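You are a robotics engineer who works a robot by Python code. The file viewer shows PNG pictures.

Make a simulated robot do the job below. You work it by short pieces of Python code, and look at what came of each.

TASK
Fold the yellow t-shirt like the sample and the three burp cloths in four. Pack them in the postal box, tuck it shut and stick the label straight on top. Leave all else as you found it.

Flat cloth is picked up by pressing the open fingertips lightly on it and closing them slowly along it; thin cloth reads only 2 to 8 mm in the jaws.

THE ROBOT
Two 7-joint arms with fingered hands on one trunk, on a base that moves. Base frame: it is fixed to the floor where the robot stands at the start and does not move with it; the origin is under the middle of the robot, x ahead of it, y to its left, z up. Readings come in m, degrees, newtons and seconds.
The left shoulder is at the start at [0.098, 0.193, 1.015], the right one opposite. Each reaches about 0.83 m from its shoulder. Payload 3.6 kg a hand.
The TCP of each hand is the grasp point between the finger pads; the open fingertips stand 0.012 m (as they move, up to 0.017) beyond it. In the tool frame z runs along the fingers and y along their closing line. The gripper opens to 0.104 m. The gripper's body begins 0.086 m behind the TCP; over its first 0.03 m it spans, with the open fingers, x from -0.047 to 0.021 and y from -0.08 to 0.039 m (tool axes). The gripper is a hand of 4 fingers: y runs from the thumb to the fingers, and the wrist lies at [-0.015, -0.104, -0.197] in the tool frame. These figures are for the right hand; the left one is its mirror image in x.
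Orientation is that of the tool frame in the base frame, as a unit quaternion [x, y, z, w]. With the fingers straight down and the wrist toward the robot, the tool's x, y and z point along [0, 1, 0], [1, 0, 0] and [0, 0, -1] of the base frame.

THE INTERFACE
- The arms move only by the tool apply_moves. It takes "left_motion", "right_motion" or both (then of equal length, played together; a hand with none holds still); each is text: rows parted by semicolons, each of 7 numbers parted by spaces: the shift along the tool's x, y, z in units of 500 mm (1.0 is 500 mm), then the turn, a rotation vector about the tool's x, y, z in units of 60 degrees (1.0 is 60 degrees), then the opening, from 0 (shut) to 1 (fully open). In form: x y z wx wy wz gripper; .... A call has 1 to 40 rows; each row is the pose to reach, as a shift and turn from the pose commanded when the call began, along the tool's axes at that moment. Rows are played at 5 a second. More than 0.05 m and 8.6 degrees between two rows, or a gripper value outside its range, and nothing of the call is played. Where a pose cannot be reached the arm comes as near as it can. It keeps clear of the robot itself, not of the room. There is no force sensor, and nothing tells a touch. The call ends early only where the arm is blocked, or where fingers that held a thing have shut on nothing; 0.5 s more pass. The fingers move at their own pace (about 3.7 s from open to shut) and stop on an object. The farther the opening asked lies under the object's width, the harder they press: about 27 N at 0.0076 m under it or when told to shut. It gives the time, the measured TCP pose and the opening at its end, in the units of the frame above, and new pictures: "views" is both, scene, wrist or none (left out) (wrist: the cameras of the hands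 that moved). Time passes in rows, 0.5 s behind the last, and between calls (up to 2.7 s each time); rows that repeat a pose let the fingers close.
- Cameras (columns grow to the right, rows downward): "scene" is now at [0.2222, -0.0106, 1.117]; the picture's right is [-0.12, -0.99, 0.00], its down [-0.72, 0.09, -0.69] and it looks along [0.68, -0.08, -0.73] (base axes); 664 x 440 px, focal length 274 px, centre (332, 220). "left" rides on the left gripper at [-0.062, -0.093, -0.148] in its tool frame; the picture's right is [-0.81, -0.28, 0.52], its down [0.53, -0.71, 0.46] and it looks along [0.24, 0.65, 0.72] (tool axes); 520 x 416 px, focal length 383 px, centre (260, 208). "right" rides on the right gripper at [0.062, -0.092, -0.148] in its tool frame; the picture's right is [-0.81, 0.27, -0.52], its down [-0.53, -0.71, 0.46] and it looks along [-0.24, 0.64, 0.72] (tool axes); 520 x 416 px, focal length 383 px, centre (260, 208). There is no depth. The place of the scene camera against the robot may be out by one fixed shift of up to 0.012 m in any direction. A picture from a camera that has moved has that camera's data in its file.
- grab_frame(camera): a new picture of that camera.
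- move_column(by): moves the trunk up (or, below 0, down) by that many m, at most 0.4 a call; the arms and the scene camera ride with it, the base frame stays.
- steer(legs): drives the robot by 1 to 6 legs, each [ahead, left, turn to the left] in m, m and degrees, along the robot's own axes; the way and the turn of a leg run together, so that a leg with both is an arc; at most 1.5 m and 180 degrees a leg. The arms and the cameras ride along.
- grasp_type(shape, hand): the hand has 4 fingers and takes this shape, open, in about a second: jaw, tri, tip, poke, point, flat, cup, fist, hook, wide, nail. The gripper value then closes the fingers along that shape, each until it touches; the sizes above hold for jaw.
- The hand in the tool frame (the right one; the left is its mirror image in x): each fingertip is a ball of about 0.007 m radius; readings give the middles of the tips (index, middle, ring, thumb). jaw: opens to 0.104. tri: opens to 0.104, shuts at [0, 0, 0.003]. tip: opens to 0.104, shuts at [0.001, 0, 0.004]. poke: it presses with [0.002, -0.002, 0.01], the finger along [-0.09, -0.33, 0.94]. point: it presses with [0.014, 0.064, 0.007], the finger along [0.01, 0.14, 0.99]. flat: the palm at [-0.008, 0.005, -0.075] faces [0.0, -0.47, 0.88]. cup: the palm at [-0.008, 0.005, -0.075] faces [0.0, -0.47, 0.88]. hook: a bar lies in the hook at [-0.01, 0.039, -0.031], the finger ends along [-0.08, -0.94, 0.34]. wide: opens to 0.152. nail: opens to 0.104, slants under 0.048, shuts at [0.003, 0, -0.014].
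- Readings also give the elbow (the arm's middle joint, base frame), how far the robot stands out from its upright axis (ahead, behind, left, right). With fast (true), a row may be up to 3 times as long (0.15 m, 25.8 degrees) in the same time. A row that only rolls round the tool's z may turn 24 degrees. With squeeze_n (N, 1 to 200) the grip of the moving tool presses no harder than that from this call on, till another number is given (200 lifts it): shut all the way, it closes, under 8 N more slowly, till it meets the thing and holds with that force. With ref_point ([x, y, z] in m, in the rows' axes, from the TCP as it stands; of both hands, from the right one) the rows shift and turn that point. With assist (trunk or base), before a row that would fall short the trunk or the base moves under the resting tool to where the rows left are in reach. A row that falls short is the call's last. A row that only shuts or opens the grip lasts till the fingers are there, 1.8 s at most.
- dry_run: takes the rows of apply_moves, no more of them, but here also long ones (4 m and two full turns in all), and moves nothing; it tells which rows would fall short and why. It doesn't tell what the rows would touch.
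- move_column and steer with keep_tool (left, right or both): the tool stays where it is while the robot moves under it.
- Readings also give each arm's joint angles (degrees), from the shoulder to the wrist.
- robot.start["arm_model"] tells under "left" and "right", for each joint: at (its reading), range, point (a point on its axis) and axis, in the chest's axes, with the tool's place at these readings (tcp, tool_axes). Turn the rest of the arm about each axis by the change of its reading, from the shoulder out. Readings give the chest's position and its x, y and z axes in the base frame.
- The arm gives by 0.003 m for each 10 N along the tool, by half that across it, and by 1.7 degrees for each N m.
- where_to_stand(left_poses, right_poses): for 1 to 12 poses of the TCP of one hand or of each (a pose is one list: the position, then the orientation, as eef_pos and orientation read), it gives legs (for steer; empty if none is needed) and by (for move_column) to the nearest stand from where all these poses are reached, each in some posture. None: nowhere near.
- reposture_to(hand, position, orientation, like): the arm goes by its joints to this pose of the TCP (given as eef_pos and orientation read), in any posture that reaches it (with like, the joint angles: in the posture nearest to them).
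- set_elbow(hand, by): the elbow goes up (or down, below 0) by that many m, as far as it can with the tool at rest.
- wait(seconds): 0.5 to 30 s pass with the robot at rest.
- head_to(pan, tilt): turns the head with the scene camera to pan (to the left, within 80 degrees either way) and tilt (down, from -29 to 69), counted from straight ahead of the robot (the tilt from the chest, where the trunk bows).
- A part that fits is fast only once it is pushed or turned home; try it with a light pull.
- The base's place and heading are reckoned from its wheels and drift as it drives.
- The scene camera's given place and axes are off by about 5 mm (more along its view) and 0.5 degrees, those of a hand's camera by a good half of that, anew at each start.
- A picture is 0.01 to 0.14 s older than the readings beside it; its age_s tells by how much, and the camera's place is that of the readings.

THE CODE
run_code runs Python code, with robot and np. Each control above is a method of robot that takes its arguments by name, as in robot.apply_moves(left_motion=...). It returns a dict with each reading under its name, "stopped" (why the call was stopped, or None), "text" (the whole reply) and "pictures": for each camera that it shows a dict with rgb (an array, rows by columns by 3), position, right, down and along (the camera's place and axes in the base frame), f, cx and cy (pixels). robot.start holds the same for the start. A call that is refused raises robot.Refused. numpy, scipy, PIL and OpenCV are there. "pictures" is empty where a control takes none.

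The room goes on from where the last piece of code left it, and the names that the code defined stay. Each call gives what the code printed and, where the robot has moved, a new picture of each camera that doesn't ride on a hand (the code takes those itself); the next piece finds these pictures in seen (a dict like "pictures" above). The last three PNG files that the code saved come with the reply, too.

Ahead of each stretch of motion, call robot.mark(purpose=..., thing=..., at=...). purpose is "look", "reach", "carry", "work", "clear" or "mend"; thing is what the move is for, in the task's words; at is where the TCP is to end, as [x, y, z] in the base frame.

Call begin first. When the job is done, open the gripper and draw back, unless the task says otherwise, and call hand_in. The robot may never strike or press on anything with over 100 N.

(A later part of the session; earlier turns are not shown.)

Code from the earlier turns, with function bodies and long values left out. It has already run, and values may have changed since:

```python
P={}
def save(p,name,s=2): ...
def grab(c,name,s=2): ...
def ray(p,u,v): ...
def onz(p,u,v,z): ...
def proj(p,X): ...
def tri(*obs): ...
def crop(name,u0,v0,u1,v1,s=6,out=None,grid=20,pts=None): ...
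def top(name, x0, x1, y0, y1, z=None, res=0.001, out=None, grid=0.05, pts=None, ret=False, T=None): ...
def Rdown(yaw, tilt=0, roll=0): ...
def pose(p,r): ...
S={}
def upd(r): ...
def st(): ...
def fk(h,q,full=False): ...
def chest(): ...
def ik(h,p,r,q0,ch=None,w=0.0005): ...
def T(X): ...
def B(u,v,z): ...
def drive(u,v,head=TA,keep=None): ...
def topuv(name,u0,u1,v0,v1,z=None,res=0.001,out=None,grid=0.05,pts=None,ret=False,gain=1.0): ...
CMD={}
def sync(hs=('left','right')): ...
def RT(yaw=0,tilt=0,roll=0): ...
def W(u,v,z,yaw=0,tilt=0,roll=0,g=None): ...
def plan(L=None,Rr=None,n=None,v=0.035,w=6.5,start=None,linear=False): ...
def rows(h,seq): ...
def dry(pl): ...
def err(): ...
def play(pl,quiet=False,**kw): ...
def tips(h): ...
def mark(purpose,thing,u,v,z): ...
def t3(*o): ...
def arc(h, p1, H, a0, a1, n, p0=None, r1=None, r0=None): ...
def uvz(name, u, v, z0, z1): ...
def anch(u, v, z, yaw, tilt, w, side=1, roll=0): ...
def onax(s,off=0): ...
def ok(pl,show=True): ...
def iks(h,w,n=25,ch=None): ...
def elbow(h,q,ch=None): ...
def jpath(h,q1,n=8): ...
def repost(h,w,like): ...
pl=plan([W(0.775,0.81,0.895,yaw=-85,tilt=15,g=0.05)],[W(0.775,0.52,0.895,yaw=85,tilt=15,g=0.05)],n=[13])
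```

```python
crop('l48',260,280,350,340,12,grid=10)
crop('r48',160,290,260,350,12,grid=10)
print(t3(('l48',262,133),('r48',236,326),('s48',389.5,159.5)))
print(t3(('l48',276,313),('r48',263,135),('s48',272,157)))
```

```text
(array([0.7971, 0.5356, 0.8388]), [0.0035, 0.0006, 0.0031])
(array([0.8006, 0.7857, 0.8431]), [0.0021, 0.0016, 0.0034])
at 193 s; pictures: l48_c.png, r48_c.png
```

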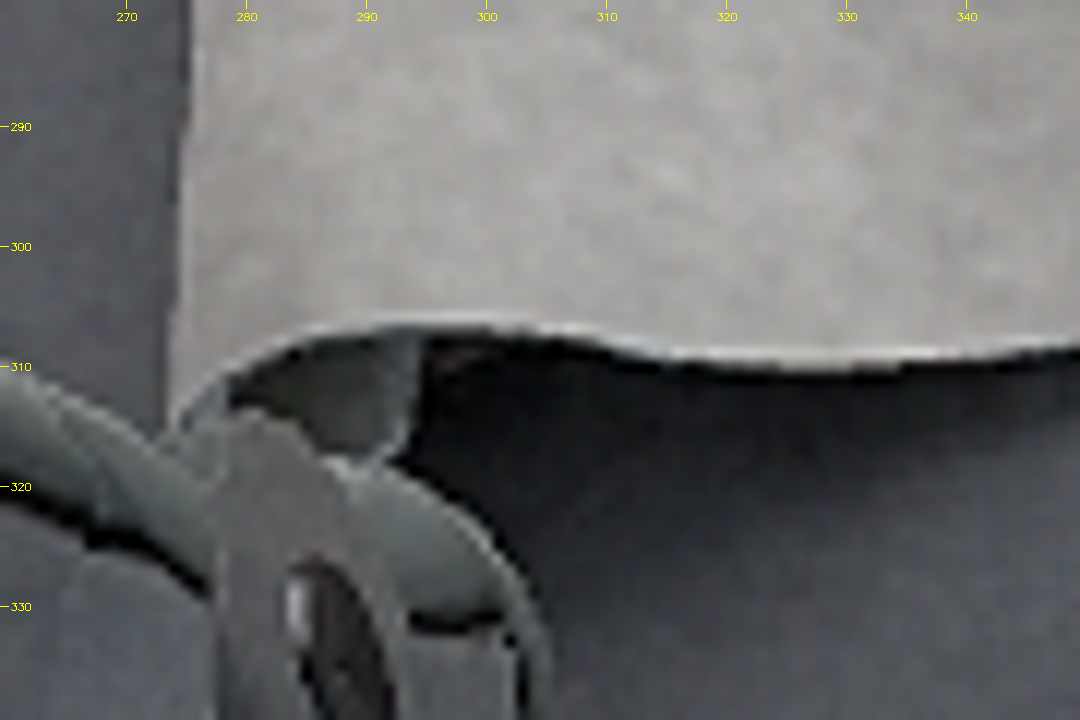

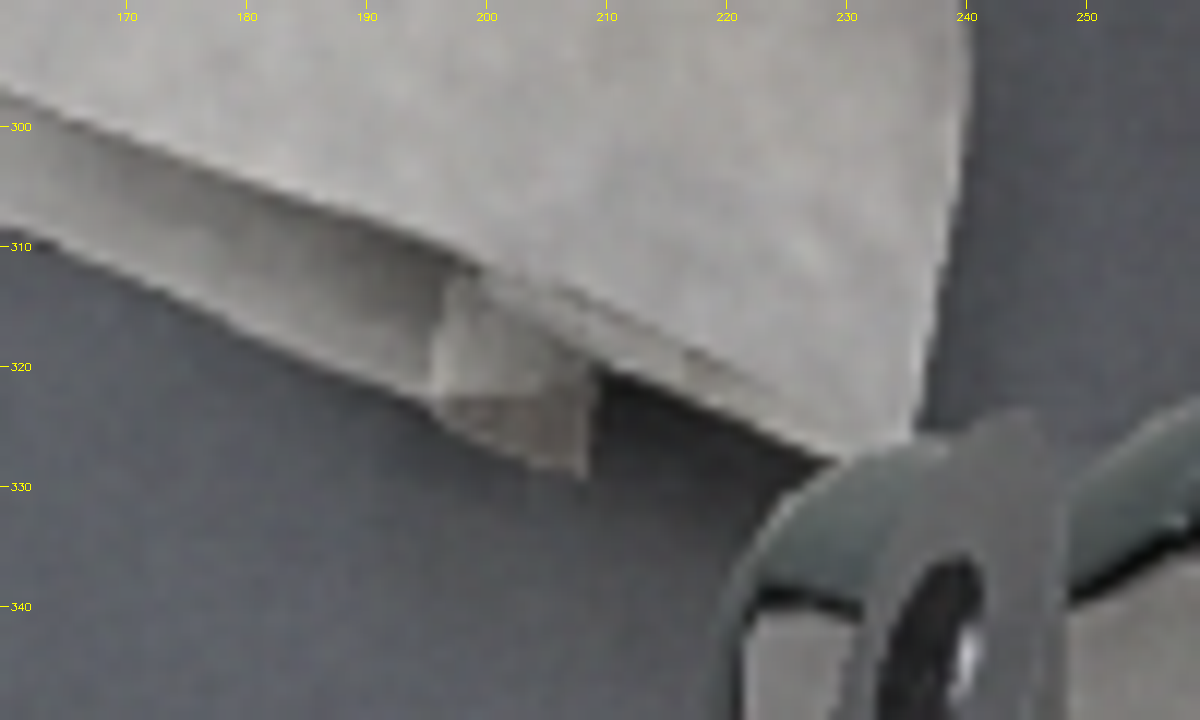

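```python
mark('mend','burp cloth',0.742,0.770,0.8315)
pl=plan([W(0.745,0.775,0.875,yaw=-12,tilt=3,g=0.04),W(0.742,0.770,0.85,yaw=-5,tilt=1),W(0.742,0.770,0.8315,yaw=-5,tilt=1)],
        [W(0.728,0.566,0.875,yaw=8,tilt=3,g=0.04),W(0.725,0.570,0.85,yaw=-5,tilt=1),W(0.725,0.570,0.8315,yaw=-5,tilt=1)],n=[12,3,3])
if ok(pl): play(pl)
print(tips('left'));print(tips('right'))
grab('left','l49');grab('right','r49')
```

```text
["left joints allow a turn about the tool's z of: [220.0, -60.0]", "right joints allow a turn about the tool's z of: [100.0, -70.0]"]
rows 18 clock 197.5
left at [0.742  0.7698 0.8327] off mm [ 0.  -0.2  1.2] deg 0.22 w 0.0404 jaw q [69.7, 44.0, -73.0, 114.7, 21.3, -71.7, 67.3]
right at [0.725  0.5702 0.8328] off mm [0.  0.2 1.3] deg 0.13 w 0.0402 jaw q [77.5, 39.4, -84.6, 116.5, 19.1, -82.0, 85.8]
[[0.7688 0.7612 0.8288]
 [0.7706 0.7789 0.8294]
 [0.7725 0.7949 0.8334]
 [0.7145 0.7722 0.8294]]
[[0.7526 0.5738 0.8292]
 [0.751  0.5571 0.8292]
 [0.7509 0.5403 0.8324]
 [0.6976 0.5723 0.8287]]
at 197 s; pictures: scene, l49.png, r49.png
```

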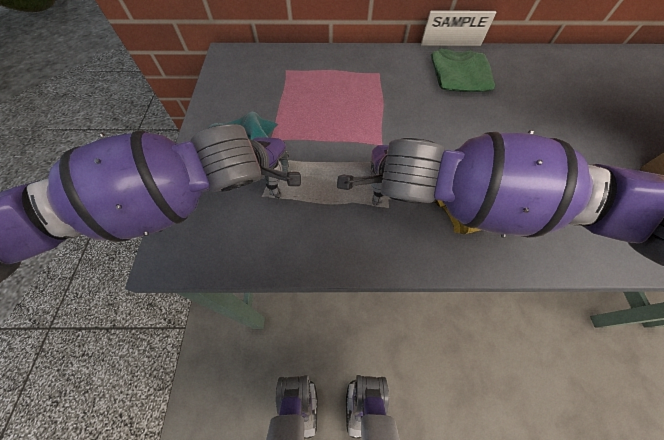

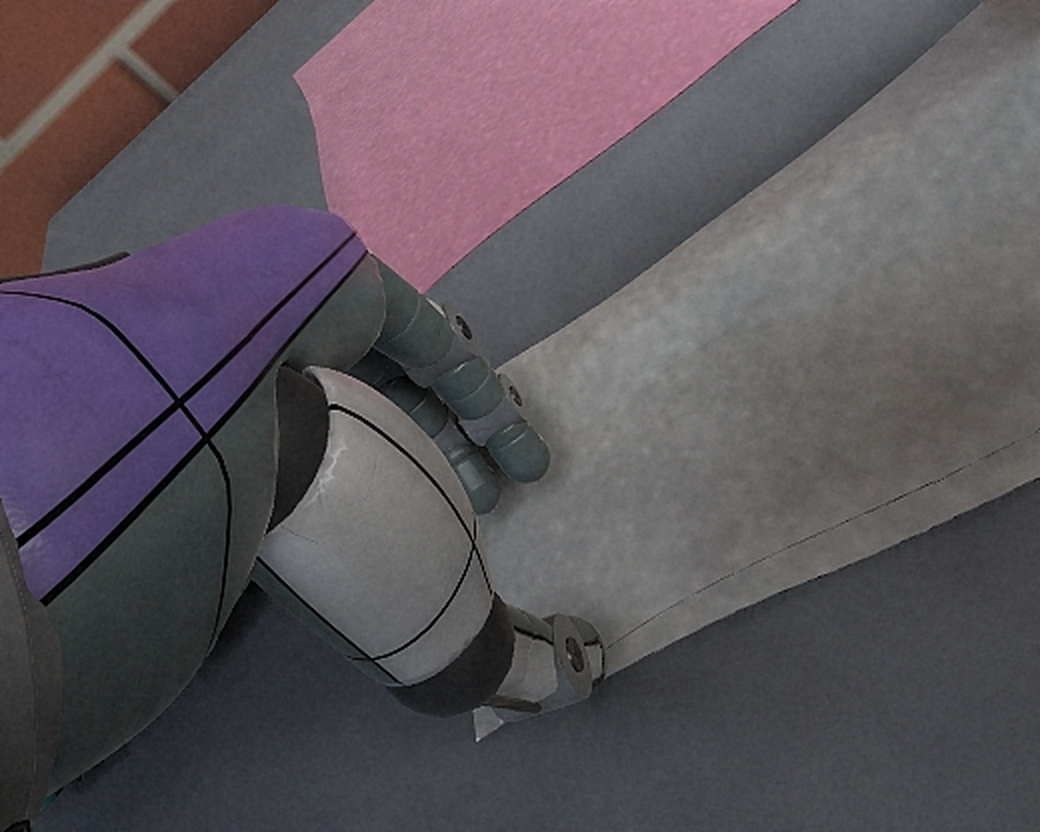

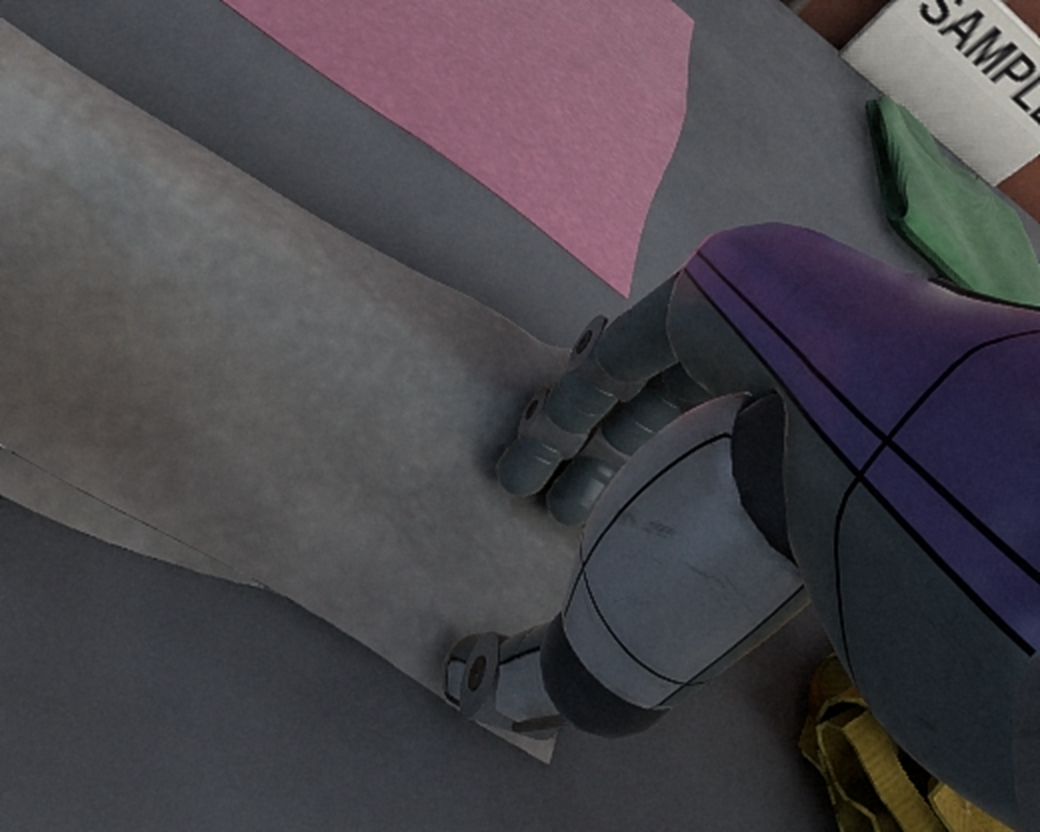

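```python
mark('mend','burp cloth',0.750,0.770,0.830)
pl=plan([W(0.743,0.770,0.838,yaw=-5,tilt=1),W(0.750,0.769,0.837,yaw=-5,tilt=1),W(0.750,0.769,0.830,yaw=-5,tilt=1)],[None,None,W(0.725,0.570,0.830,yaw=-5,tilt=1)],n=[1,1,2])
play(pl,quiet=True)
pl=plan([W(0.748,0.769,0.830,yaw=-5,tilt=1,g=0.012),W(0.748,0.769,0.8325,yaw=-5,tilt=1,g=0.0)],[W(0.723,0.570,0.830,yaw=-5,tilt=1,g=0.012),W(0.723,0.570,0.8325,yaw=-5,tilt=1,g=0.0)],n=[8,3],linear=True)
play(pl); print(S['left_fingertips'],S['right_fingertips']); grab('left','l50a',1)
pl=plan([W(0.750,0.769,0.87,yaw=-5)],[W(0.730,0.570,0.87,yaw=-5)],n=[4])
play(pl)
grab('left','l50');grab('right','r50')
```

```text
["left joints allow a turn about the tool's z of: [210.0, -60.0]", "right joints allow a turn about the tool's z of: [100.0, -70.0]"]
["left joints allow a turn about the tool's z of: [220.0, -60.0]", "right joints allow a turn about the tool's z of: [90.0, -70.0]"]
rows 11 clock 203.1
left at [0.7476 0.7688 0.8336] off mm [-0.4 -0.2  1.1] deg 0.15 w 0.0075 jaw q [69.9, 43.4, -72.4, 113.7, 21.8, -71.6, 66.6]
right at [0.7224 0.5702 0.8327] off mm [-0.6  0.2  0.2] deg 0.13 w 0.0108 jaw q [77.3, 39.5, -84.6, 117.1, 18.9, -82.5, 86.0]
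[[-0.0046, 0.009, 0.0038], [0.0113, 0.0089, 0.0021], [0.0281, 0.0061, -0.0001], [-0.0008, -0.0057, 0.0006]] [[0.0065, 0.0122, 0.0029], [-0.0108, 0.0107, 0.0038], [-0.0278, 0.0082, 0.0], [0.0013, -0.0043, 0.0]]
["left joints allow a turn about the tool's z of: [220.0, -110.0]", "right joints allow a turn about the tool's z of: [90.0, -240.0]"]
rows 4 clock 204.5
left at [0.7495 0.7688 0.8699] off mm [-0.5 -0.2 -0.1] deg 0.26 w 0.0073 jaw q [73.3, 43.9, -69.8, 116.7, 27.6, -76.4, 64.6]
right at [0.7297 0.5701 0.8706] off mm [-0.3  0.1  0.6] deg 0.03 w 0.0106 jaw q [81.8, 39.9, -82.2, 119.4, 25.5, -85.9, 84.0]
at 205 s; pictures: scene, l50a.png, l50.png, r50.png
```

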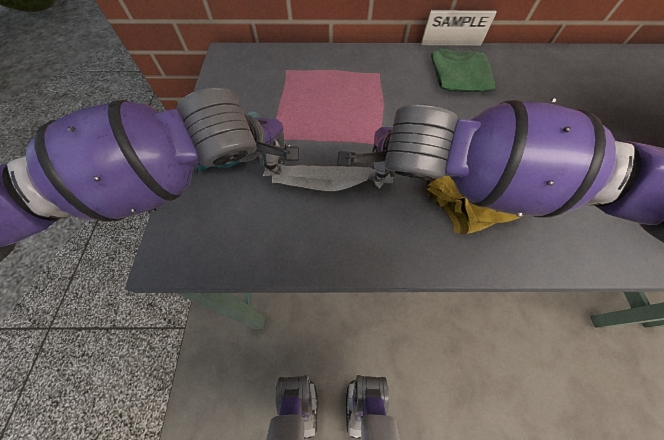

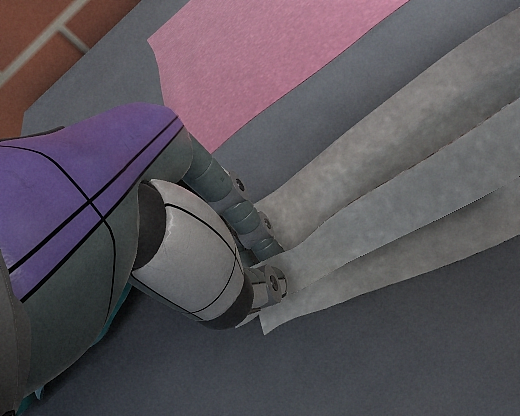

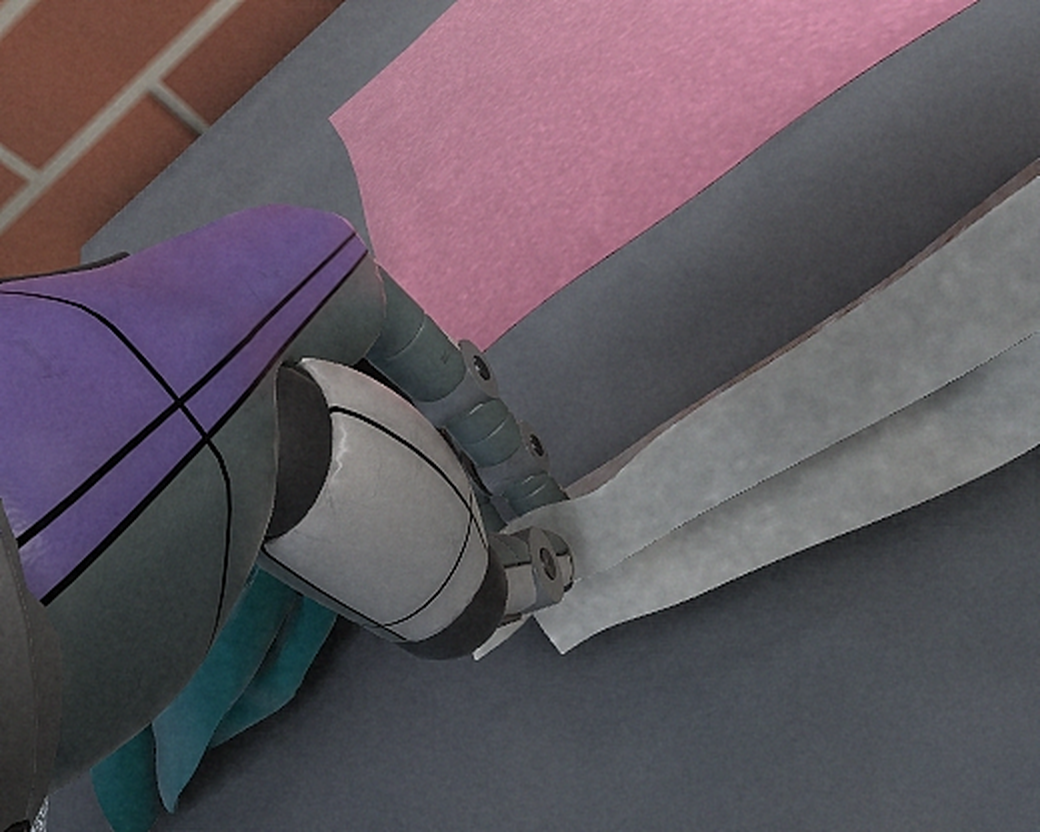

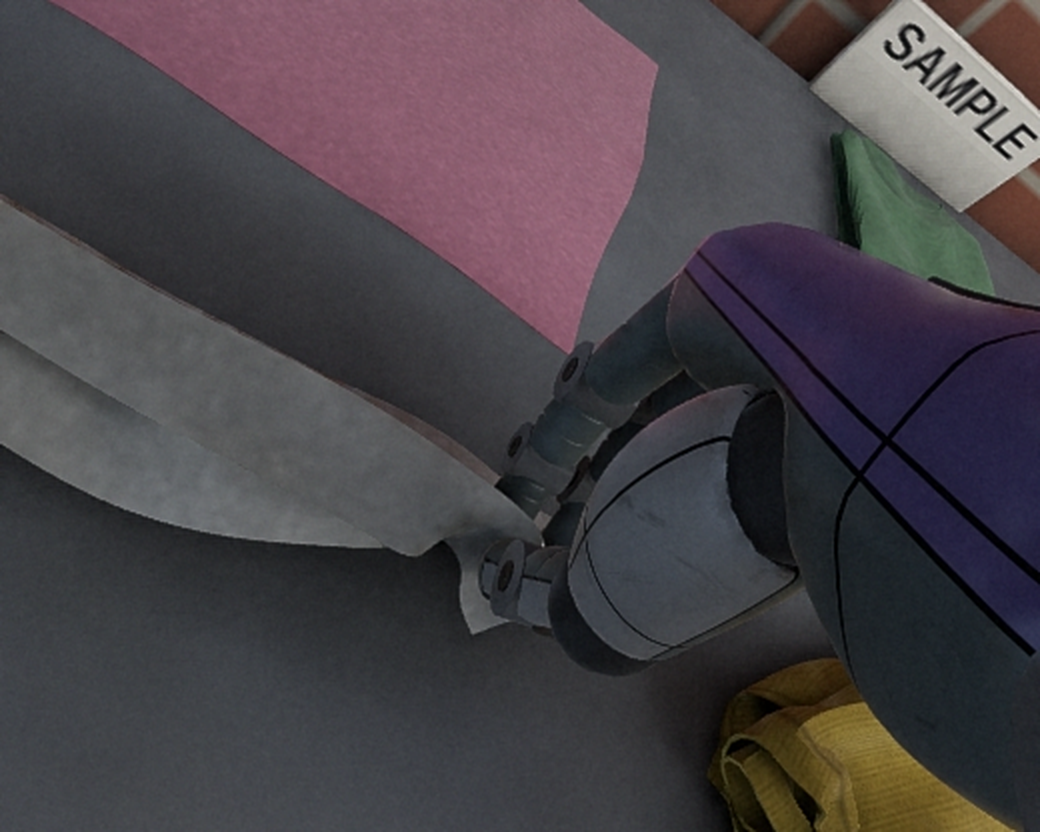

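```python
mark('mend','burp cloth',0.76,0.77,0.95)
pl=plan([W(0.760,0.771,0.95,yaw=-3)],[W(0.750,0.568,0.95,yaw=-3)],n=[6])
play(pl)
grab('left','l51');grab('right','r51');grab('scene','s51',2)
```

```text
["left joints allow a turn about the tool's z of: [220.0, -110.0]", "right joints allow a turn about the tool's z of: [100.0, -230.0]"]
rows 6 clock 206.3
left at [0.7595 0.7705 0.9504] off mm [-0.5 -0.5  0.4] deg 0.23 w 0.0073 jaw q [82.2, 43.5, -65.3, 120.5, 37.2, -86.7, 64.3]
right at [0.7503 0.5675 0.9503] off mm [ 0.3 -0.5  0.3] deg 0.26 w 0.0106 jaw q [90.6, 40.8, -76.1, 121.2, 37.4, -89.9, 77.8]
at 207 s; pictures: scene, l51.png, r51.png, s51.png
```

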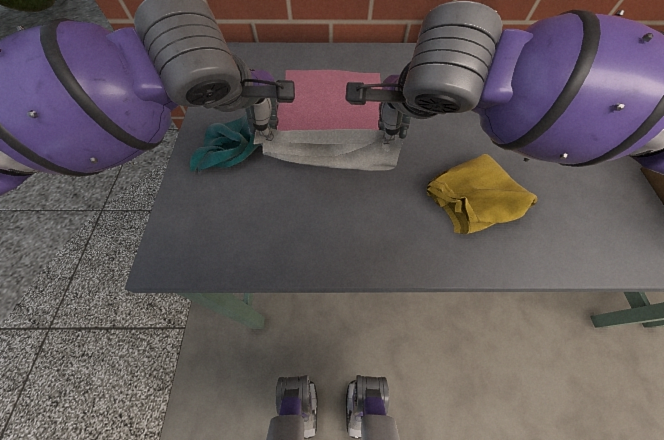

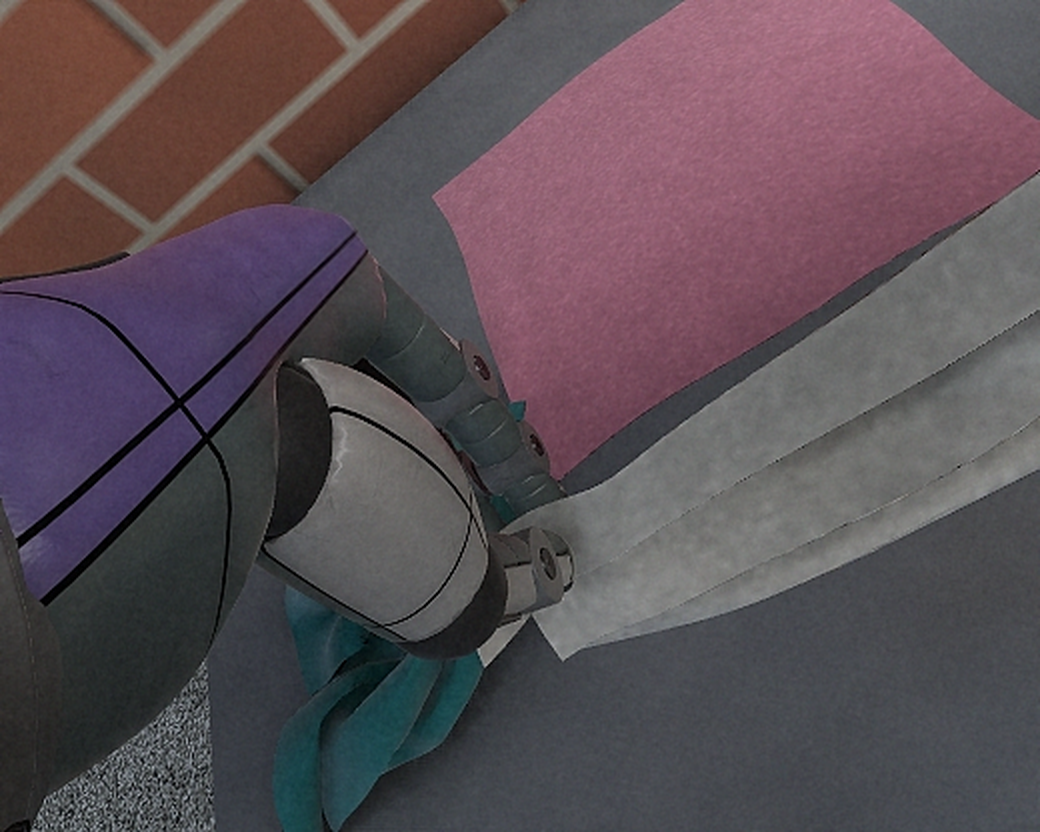

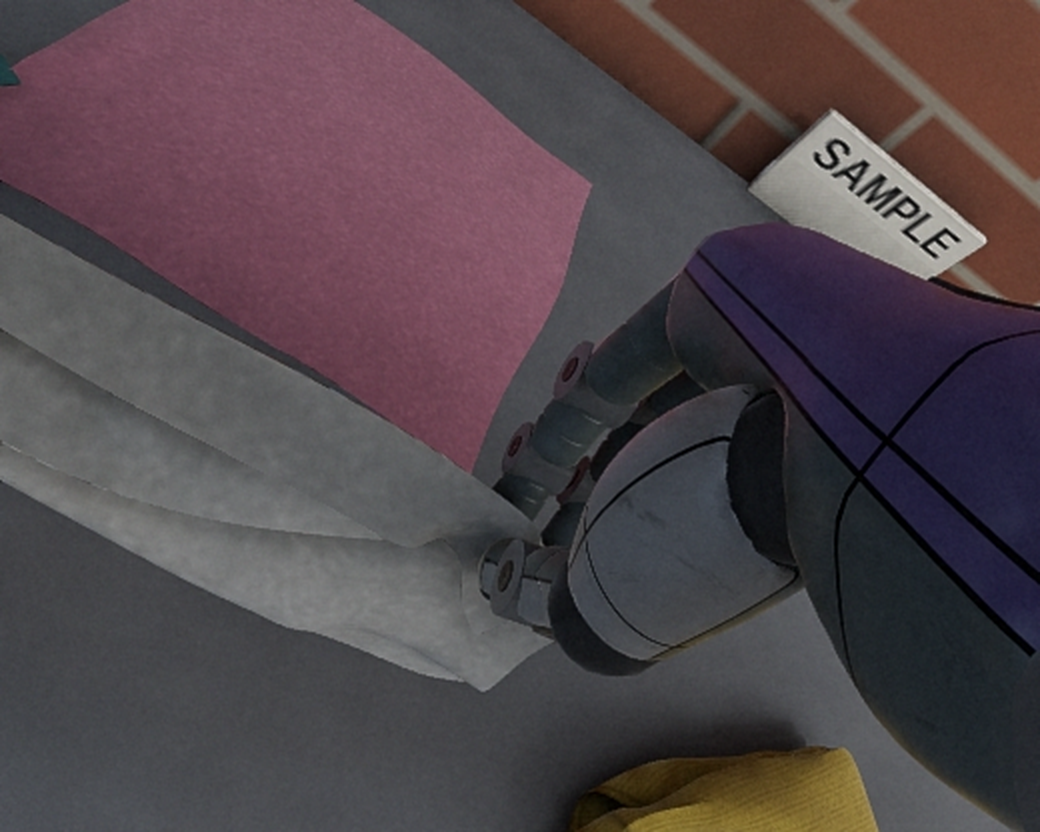

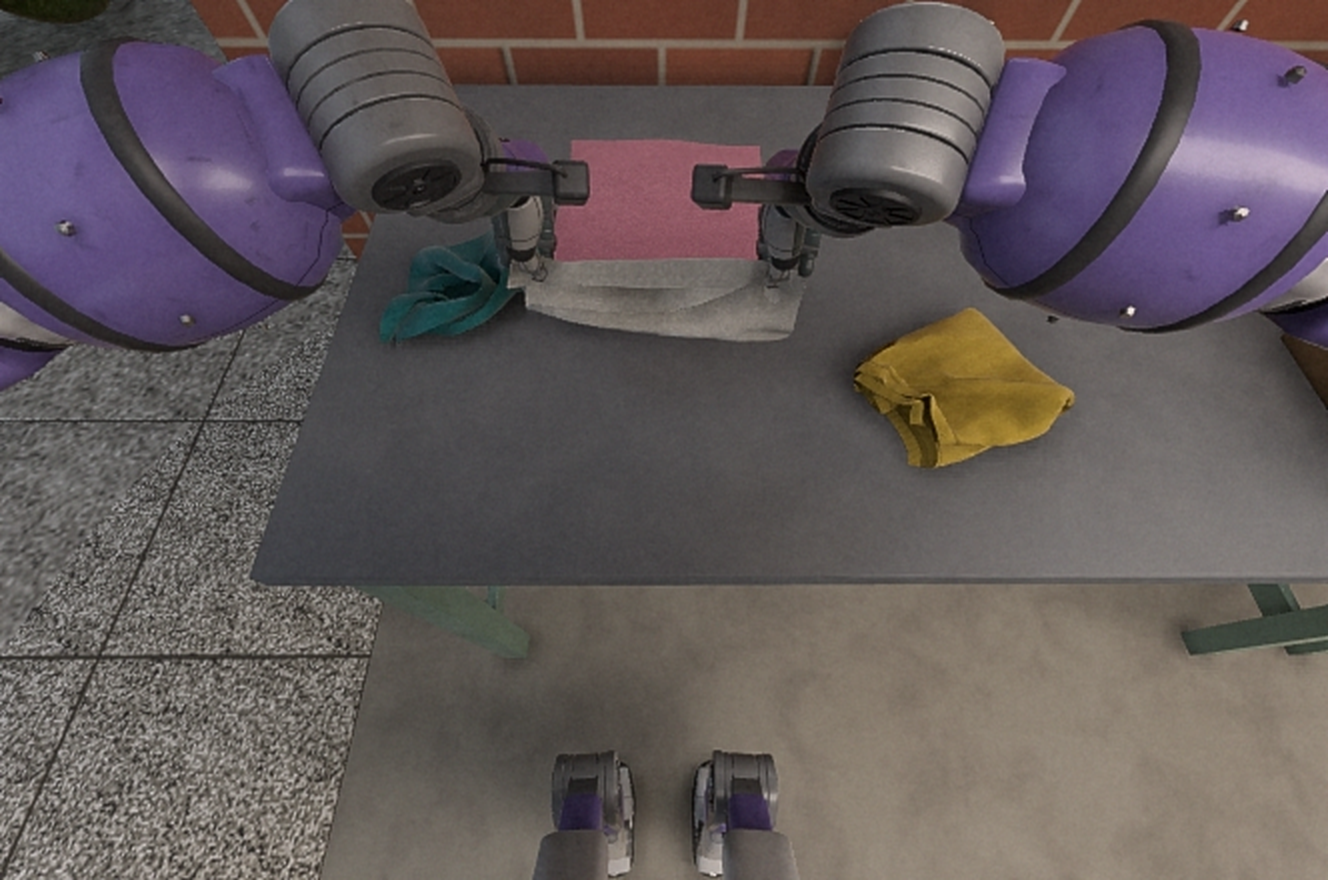

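```python
print(t3(('r51',242.5,345.5),('s51',396.5,166)))
print(t3(('l51',282,330),('s51',263,153.5)))
crop('s51',245,115,415,180,7,grid=10)
crop('r51',100,220,300,360,6)
```

```text
(array([0.7437, 0.5364, 0.8866]), [0.0008, 0.0008])
(array([0.7474, 0.783 , 0.9188]), [0.0001, 0.0001])
at 207 s; pictures: s51_c.png, r51_c.png
```

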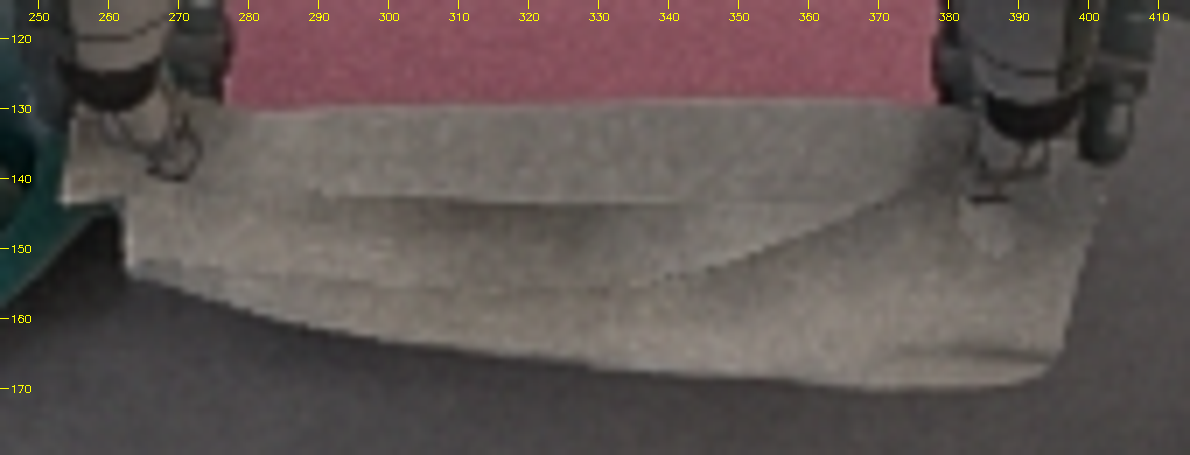

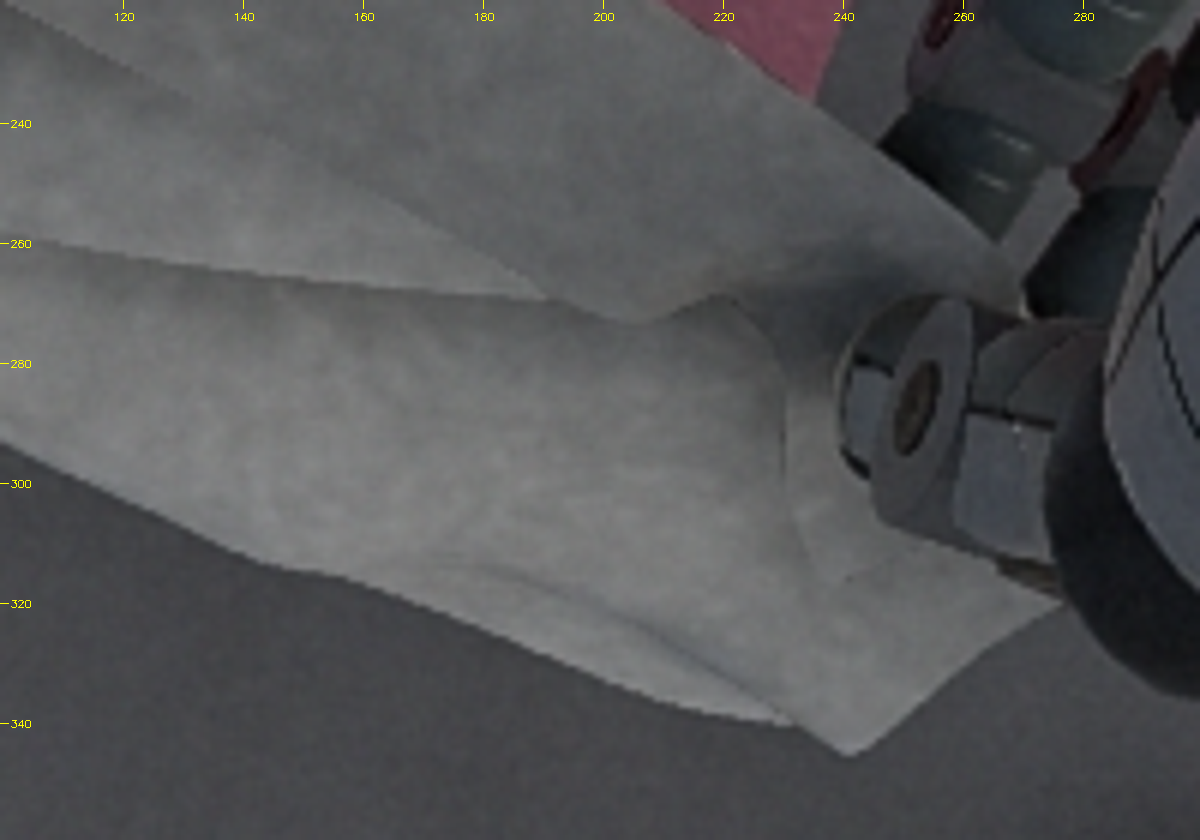

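```python
st()
grab('scene','s100',2)
grab('left','l100',2)
grab('right','r100',2)
```

```text
clock 206.3
stopped None
left_eef_pos [0.6554, 0.8608, 0.9504]
left_orientation [0.679, 0.734, 0.001, 0.001]
left_width 0.0073
left_joint angles [82.2, 43.5, -65.3, 120.5, 37.2, -86.7, 64.3]
left_elbow [0.395, 1.107, 1.095]
right_eef_pos [0.6721, 0.6582, 0.9503]
right_orientation [0.68, 0.733, 0.002, 0.001]
right_width 0.0106
right_joint angles [90.6, 40.8, -76.1, 121.2, 37.4, -89.9, 77.8]
right_elbow [0.513, 0.352, 1.118]
robot x, y, heading [0.1724, 0.6877, 7.1]
chest position [0.2132, 0.6923, 1.2214]
trunk travel left (down, up) [-0.444, 0.093]
stands out [0.55, 0.26, 0.46, 0.44]
at 207 s; pictures: s100.png, l100.png, r100.png
```

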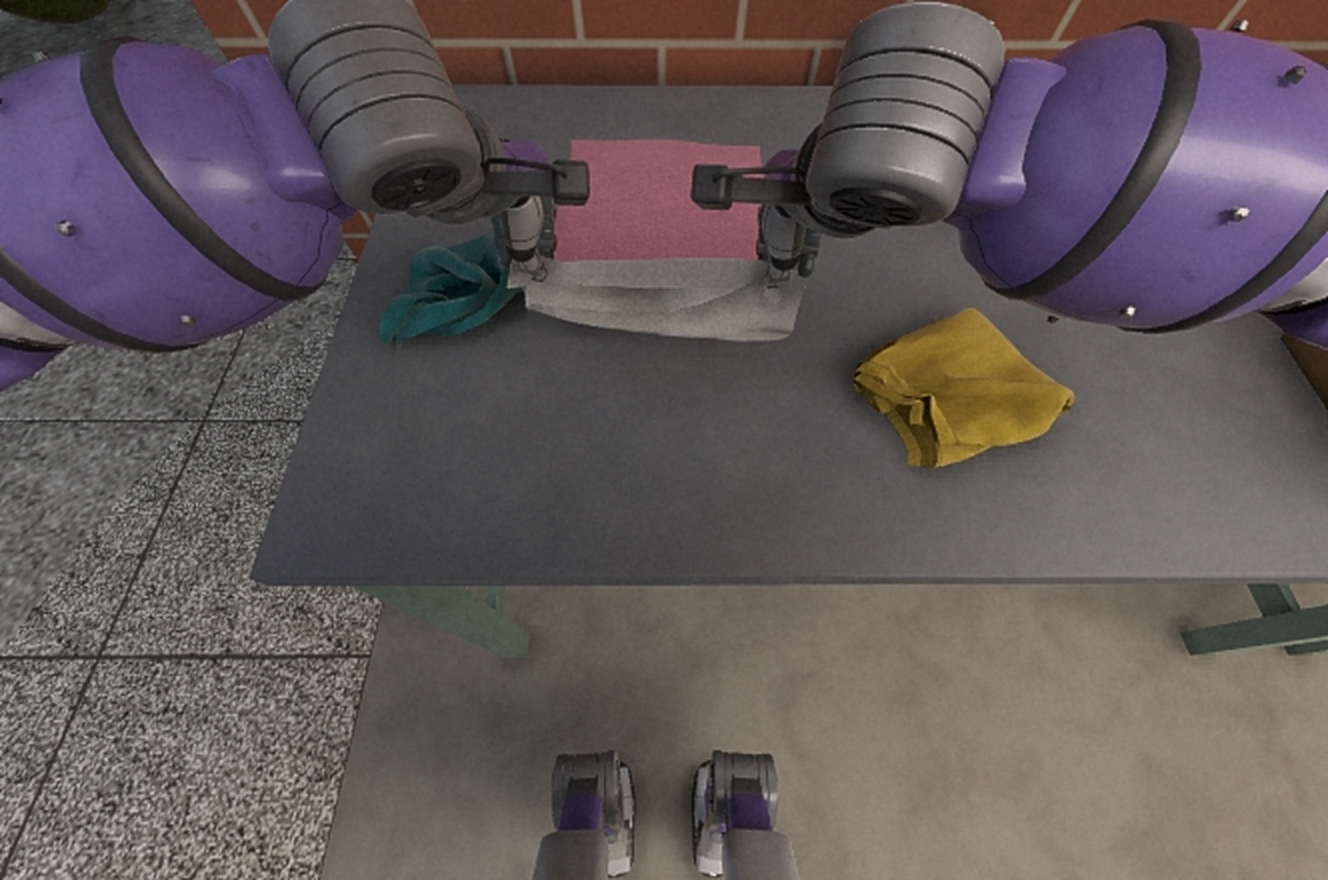

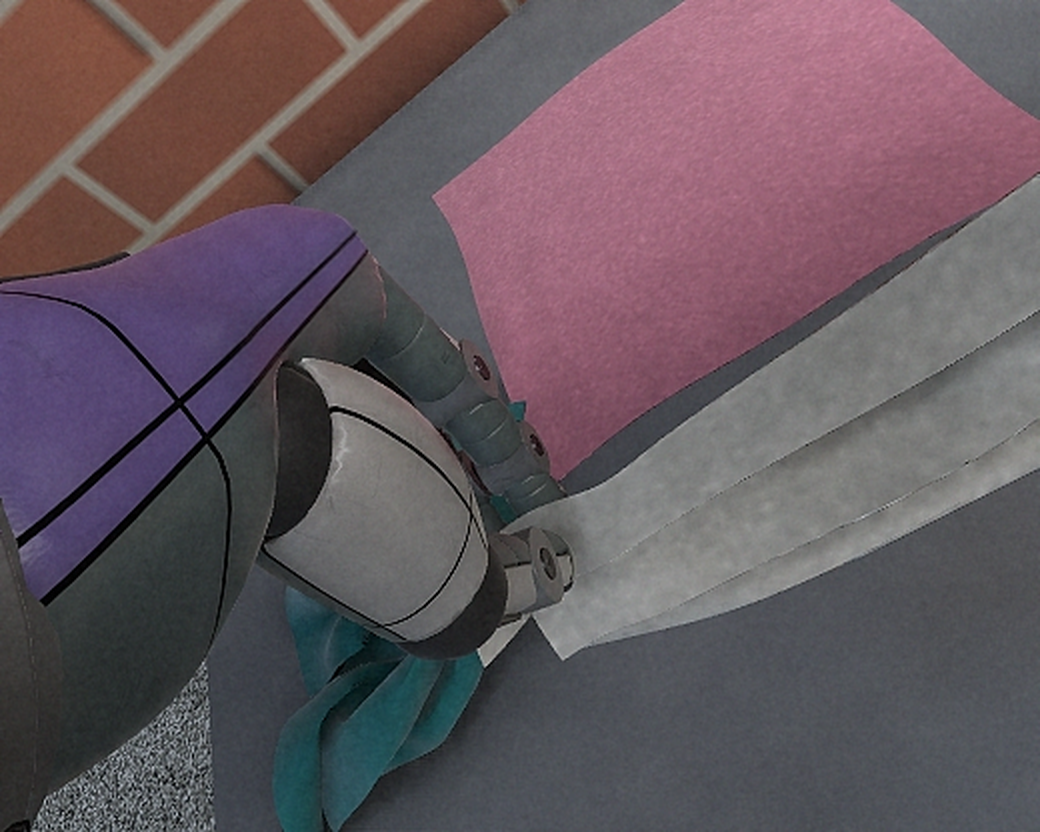

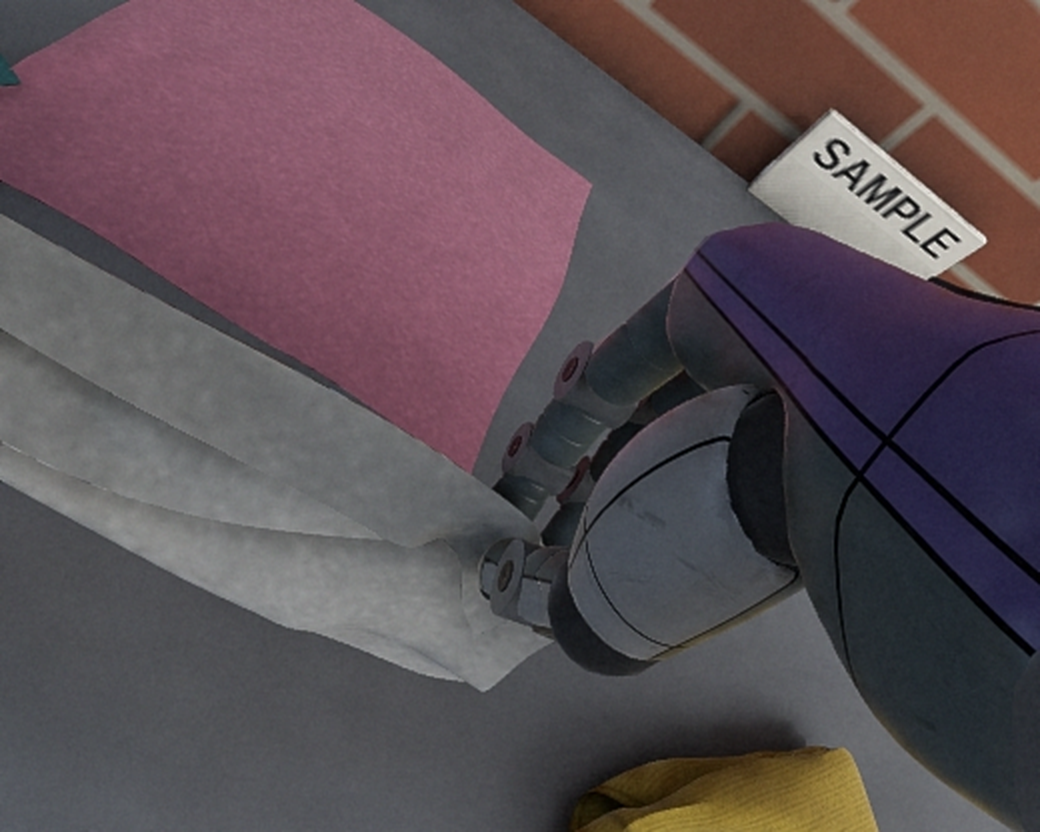

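```python
crop('s100',240,110,420,190,7,out='c1.png',grid=20)
print(tips('left'));print(tips('right'))
print(CMD)
import types
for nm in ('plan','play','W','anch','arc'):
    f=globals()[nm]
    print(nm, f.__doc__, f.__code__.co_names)
```

```text
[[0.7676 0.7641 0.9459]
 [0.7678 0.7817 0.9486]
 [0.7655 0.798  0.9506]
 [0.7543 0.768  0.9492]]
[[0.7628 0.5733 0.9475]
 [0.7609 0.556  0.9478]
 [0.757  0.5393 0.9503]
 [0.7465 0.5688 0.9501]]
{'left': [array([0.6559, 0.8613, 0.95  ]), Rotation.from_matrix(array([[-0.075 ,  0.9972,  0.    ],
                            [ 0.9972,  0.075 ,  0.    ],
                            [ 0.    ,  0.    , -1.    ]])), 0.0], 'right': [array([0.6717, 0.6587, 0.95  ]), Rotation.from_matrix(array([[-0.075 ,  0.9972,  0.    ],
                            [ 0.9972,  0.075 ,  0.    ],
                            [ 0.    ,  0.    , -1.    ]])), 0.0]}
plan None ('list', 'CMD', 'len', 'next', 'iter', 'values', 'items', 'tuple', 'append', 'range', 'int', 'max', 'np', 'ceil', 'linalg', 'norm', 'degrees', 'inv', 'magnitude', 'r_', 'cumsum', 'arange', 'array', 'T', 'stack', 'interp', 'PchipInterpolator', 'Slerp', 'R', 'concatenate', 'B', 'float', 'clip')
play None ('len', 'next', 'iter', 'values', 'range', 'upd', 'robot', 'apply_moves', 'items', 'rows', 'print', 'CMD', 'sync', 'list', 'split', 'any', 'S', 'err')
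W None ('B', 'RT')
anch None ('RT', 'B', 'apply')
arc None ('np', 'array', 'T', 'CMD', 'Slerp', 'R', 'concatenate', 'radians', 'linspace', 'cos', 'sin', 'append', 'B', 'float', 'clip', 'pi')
at 207 s; pictures: c1.png
```

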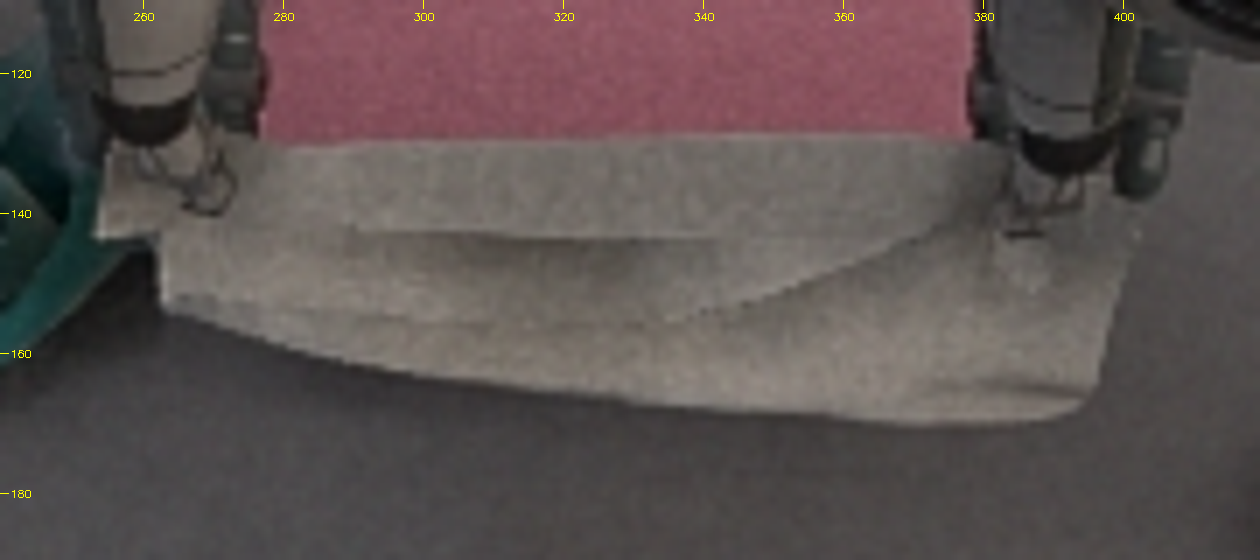

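```python
def ray(name,px,py):
    p=P[name]
    d=np.array(p['along'])+np.array(p['right'])*(px-p['cx'])/p['f']+np.array(p['down'])*(py-p['cy'])/p['f']
    return np.array(p['position']),d/np.linalg.norm(d)
def edge3(n1,pt,n2,a,b):
    o,d=ray(n1,*pt); o2,da=ray(n2,*a); _,db=ray(n2,*b)
    n=np.cross(da,db); t=np.dot(o2-o,n)/np.dot(d,n)
    return T(o+t*d)
for nm,sy,a,b in [('ridge',129.5,(400,165),(520,86)),('upfree',143.5,(400,220),(520,155.5)),('lowfree',156,(440,257),(520,210.5)),('bottom',166,(440,271),(520,234))]:
    print(nm,edge3('s100',(325,sy),'l100',a,b))
for nm,sy,a,b in [('ridge',129,(0,107),(120,172)),('upfree',143.5,(0,164),(100,225)),('lowfree',155.5,(0,220),(60,250)),('bottom',167.5,(0,240),(80,283))]:
    print(nm,edge3('s100',(338,sy),'r100',a,b))
```

```text
ridge [0.76   0.6703 0.9635]
upfree [0.7467 0.6706 0.9445]
lowfree [0.7321 0.6708 0.9293]
bottom [0.737  0.6716 0.8961]
ridge [0.7468 0.6488 0.9771]
upfree [0.7361 0.6486 0.9555]
lowfree [0.7277 0.6483 0.9356]
bottom [0.7341 0.6474 0.8953]
at 207 s; pictures: none, as the robot has not moved
```

```python
mark('mend','white burp cloth',0.76,0.771,0.95)
a=0.045/0.5
seq=[-a,a,-a,a,-a,a,0,0]
txt='; '.join(f'0 {s:.4f} 0 0 0 0 0' for s in seq)
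r=robot.apply_moves(left_motion=txt,right_motion=txt,fast=True,views='both')
upd(r); print(r['stopped']); err()
grab('scene','s101',0); grab('left','l101',2); grab('right','r101',2)
crop('s101',240,110,420,190,7,out='c1.png',grid=20)
```

```text
None
left at [0.7611 0.7708 0.9497] off mm [ 1.1 -0.2 -0.3] deg 0.23 w 0.0073 jaw q [82.2, 43.4, -65.4, 120.0, 37.1, -86.4, 64.1]
right at [0.7508 0.568  0.9501] off mm [0.8 0.  0.1] deg 0.26 w 0.0105 jaw q [90.6, 40.7, -76.2, 121.1, 37.4, -89.8, 77.8]
at 210 s; pictures: scene, l101.png, r101.png, c1.png
```

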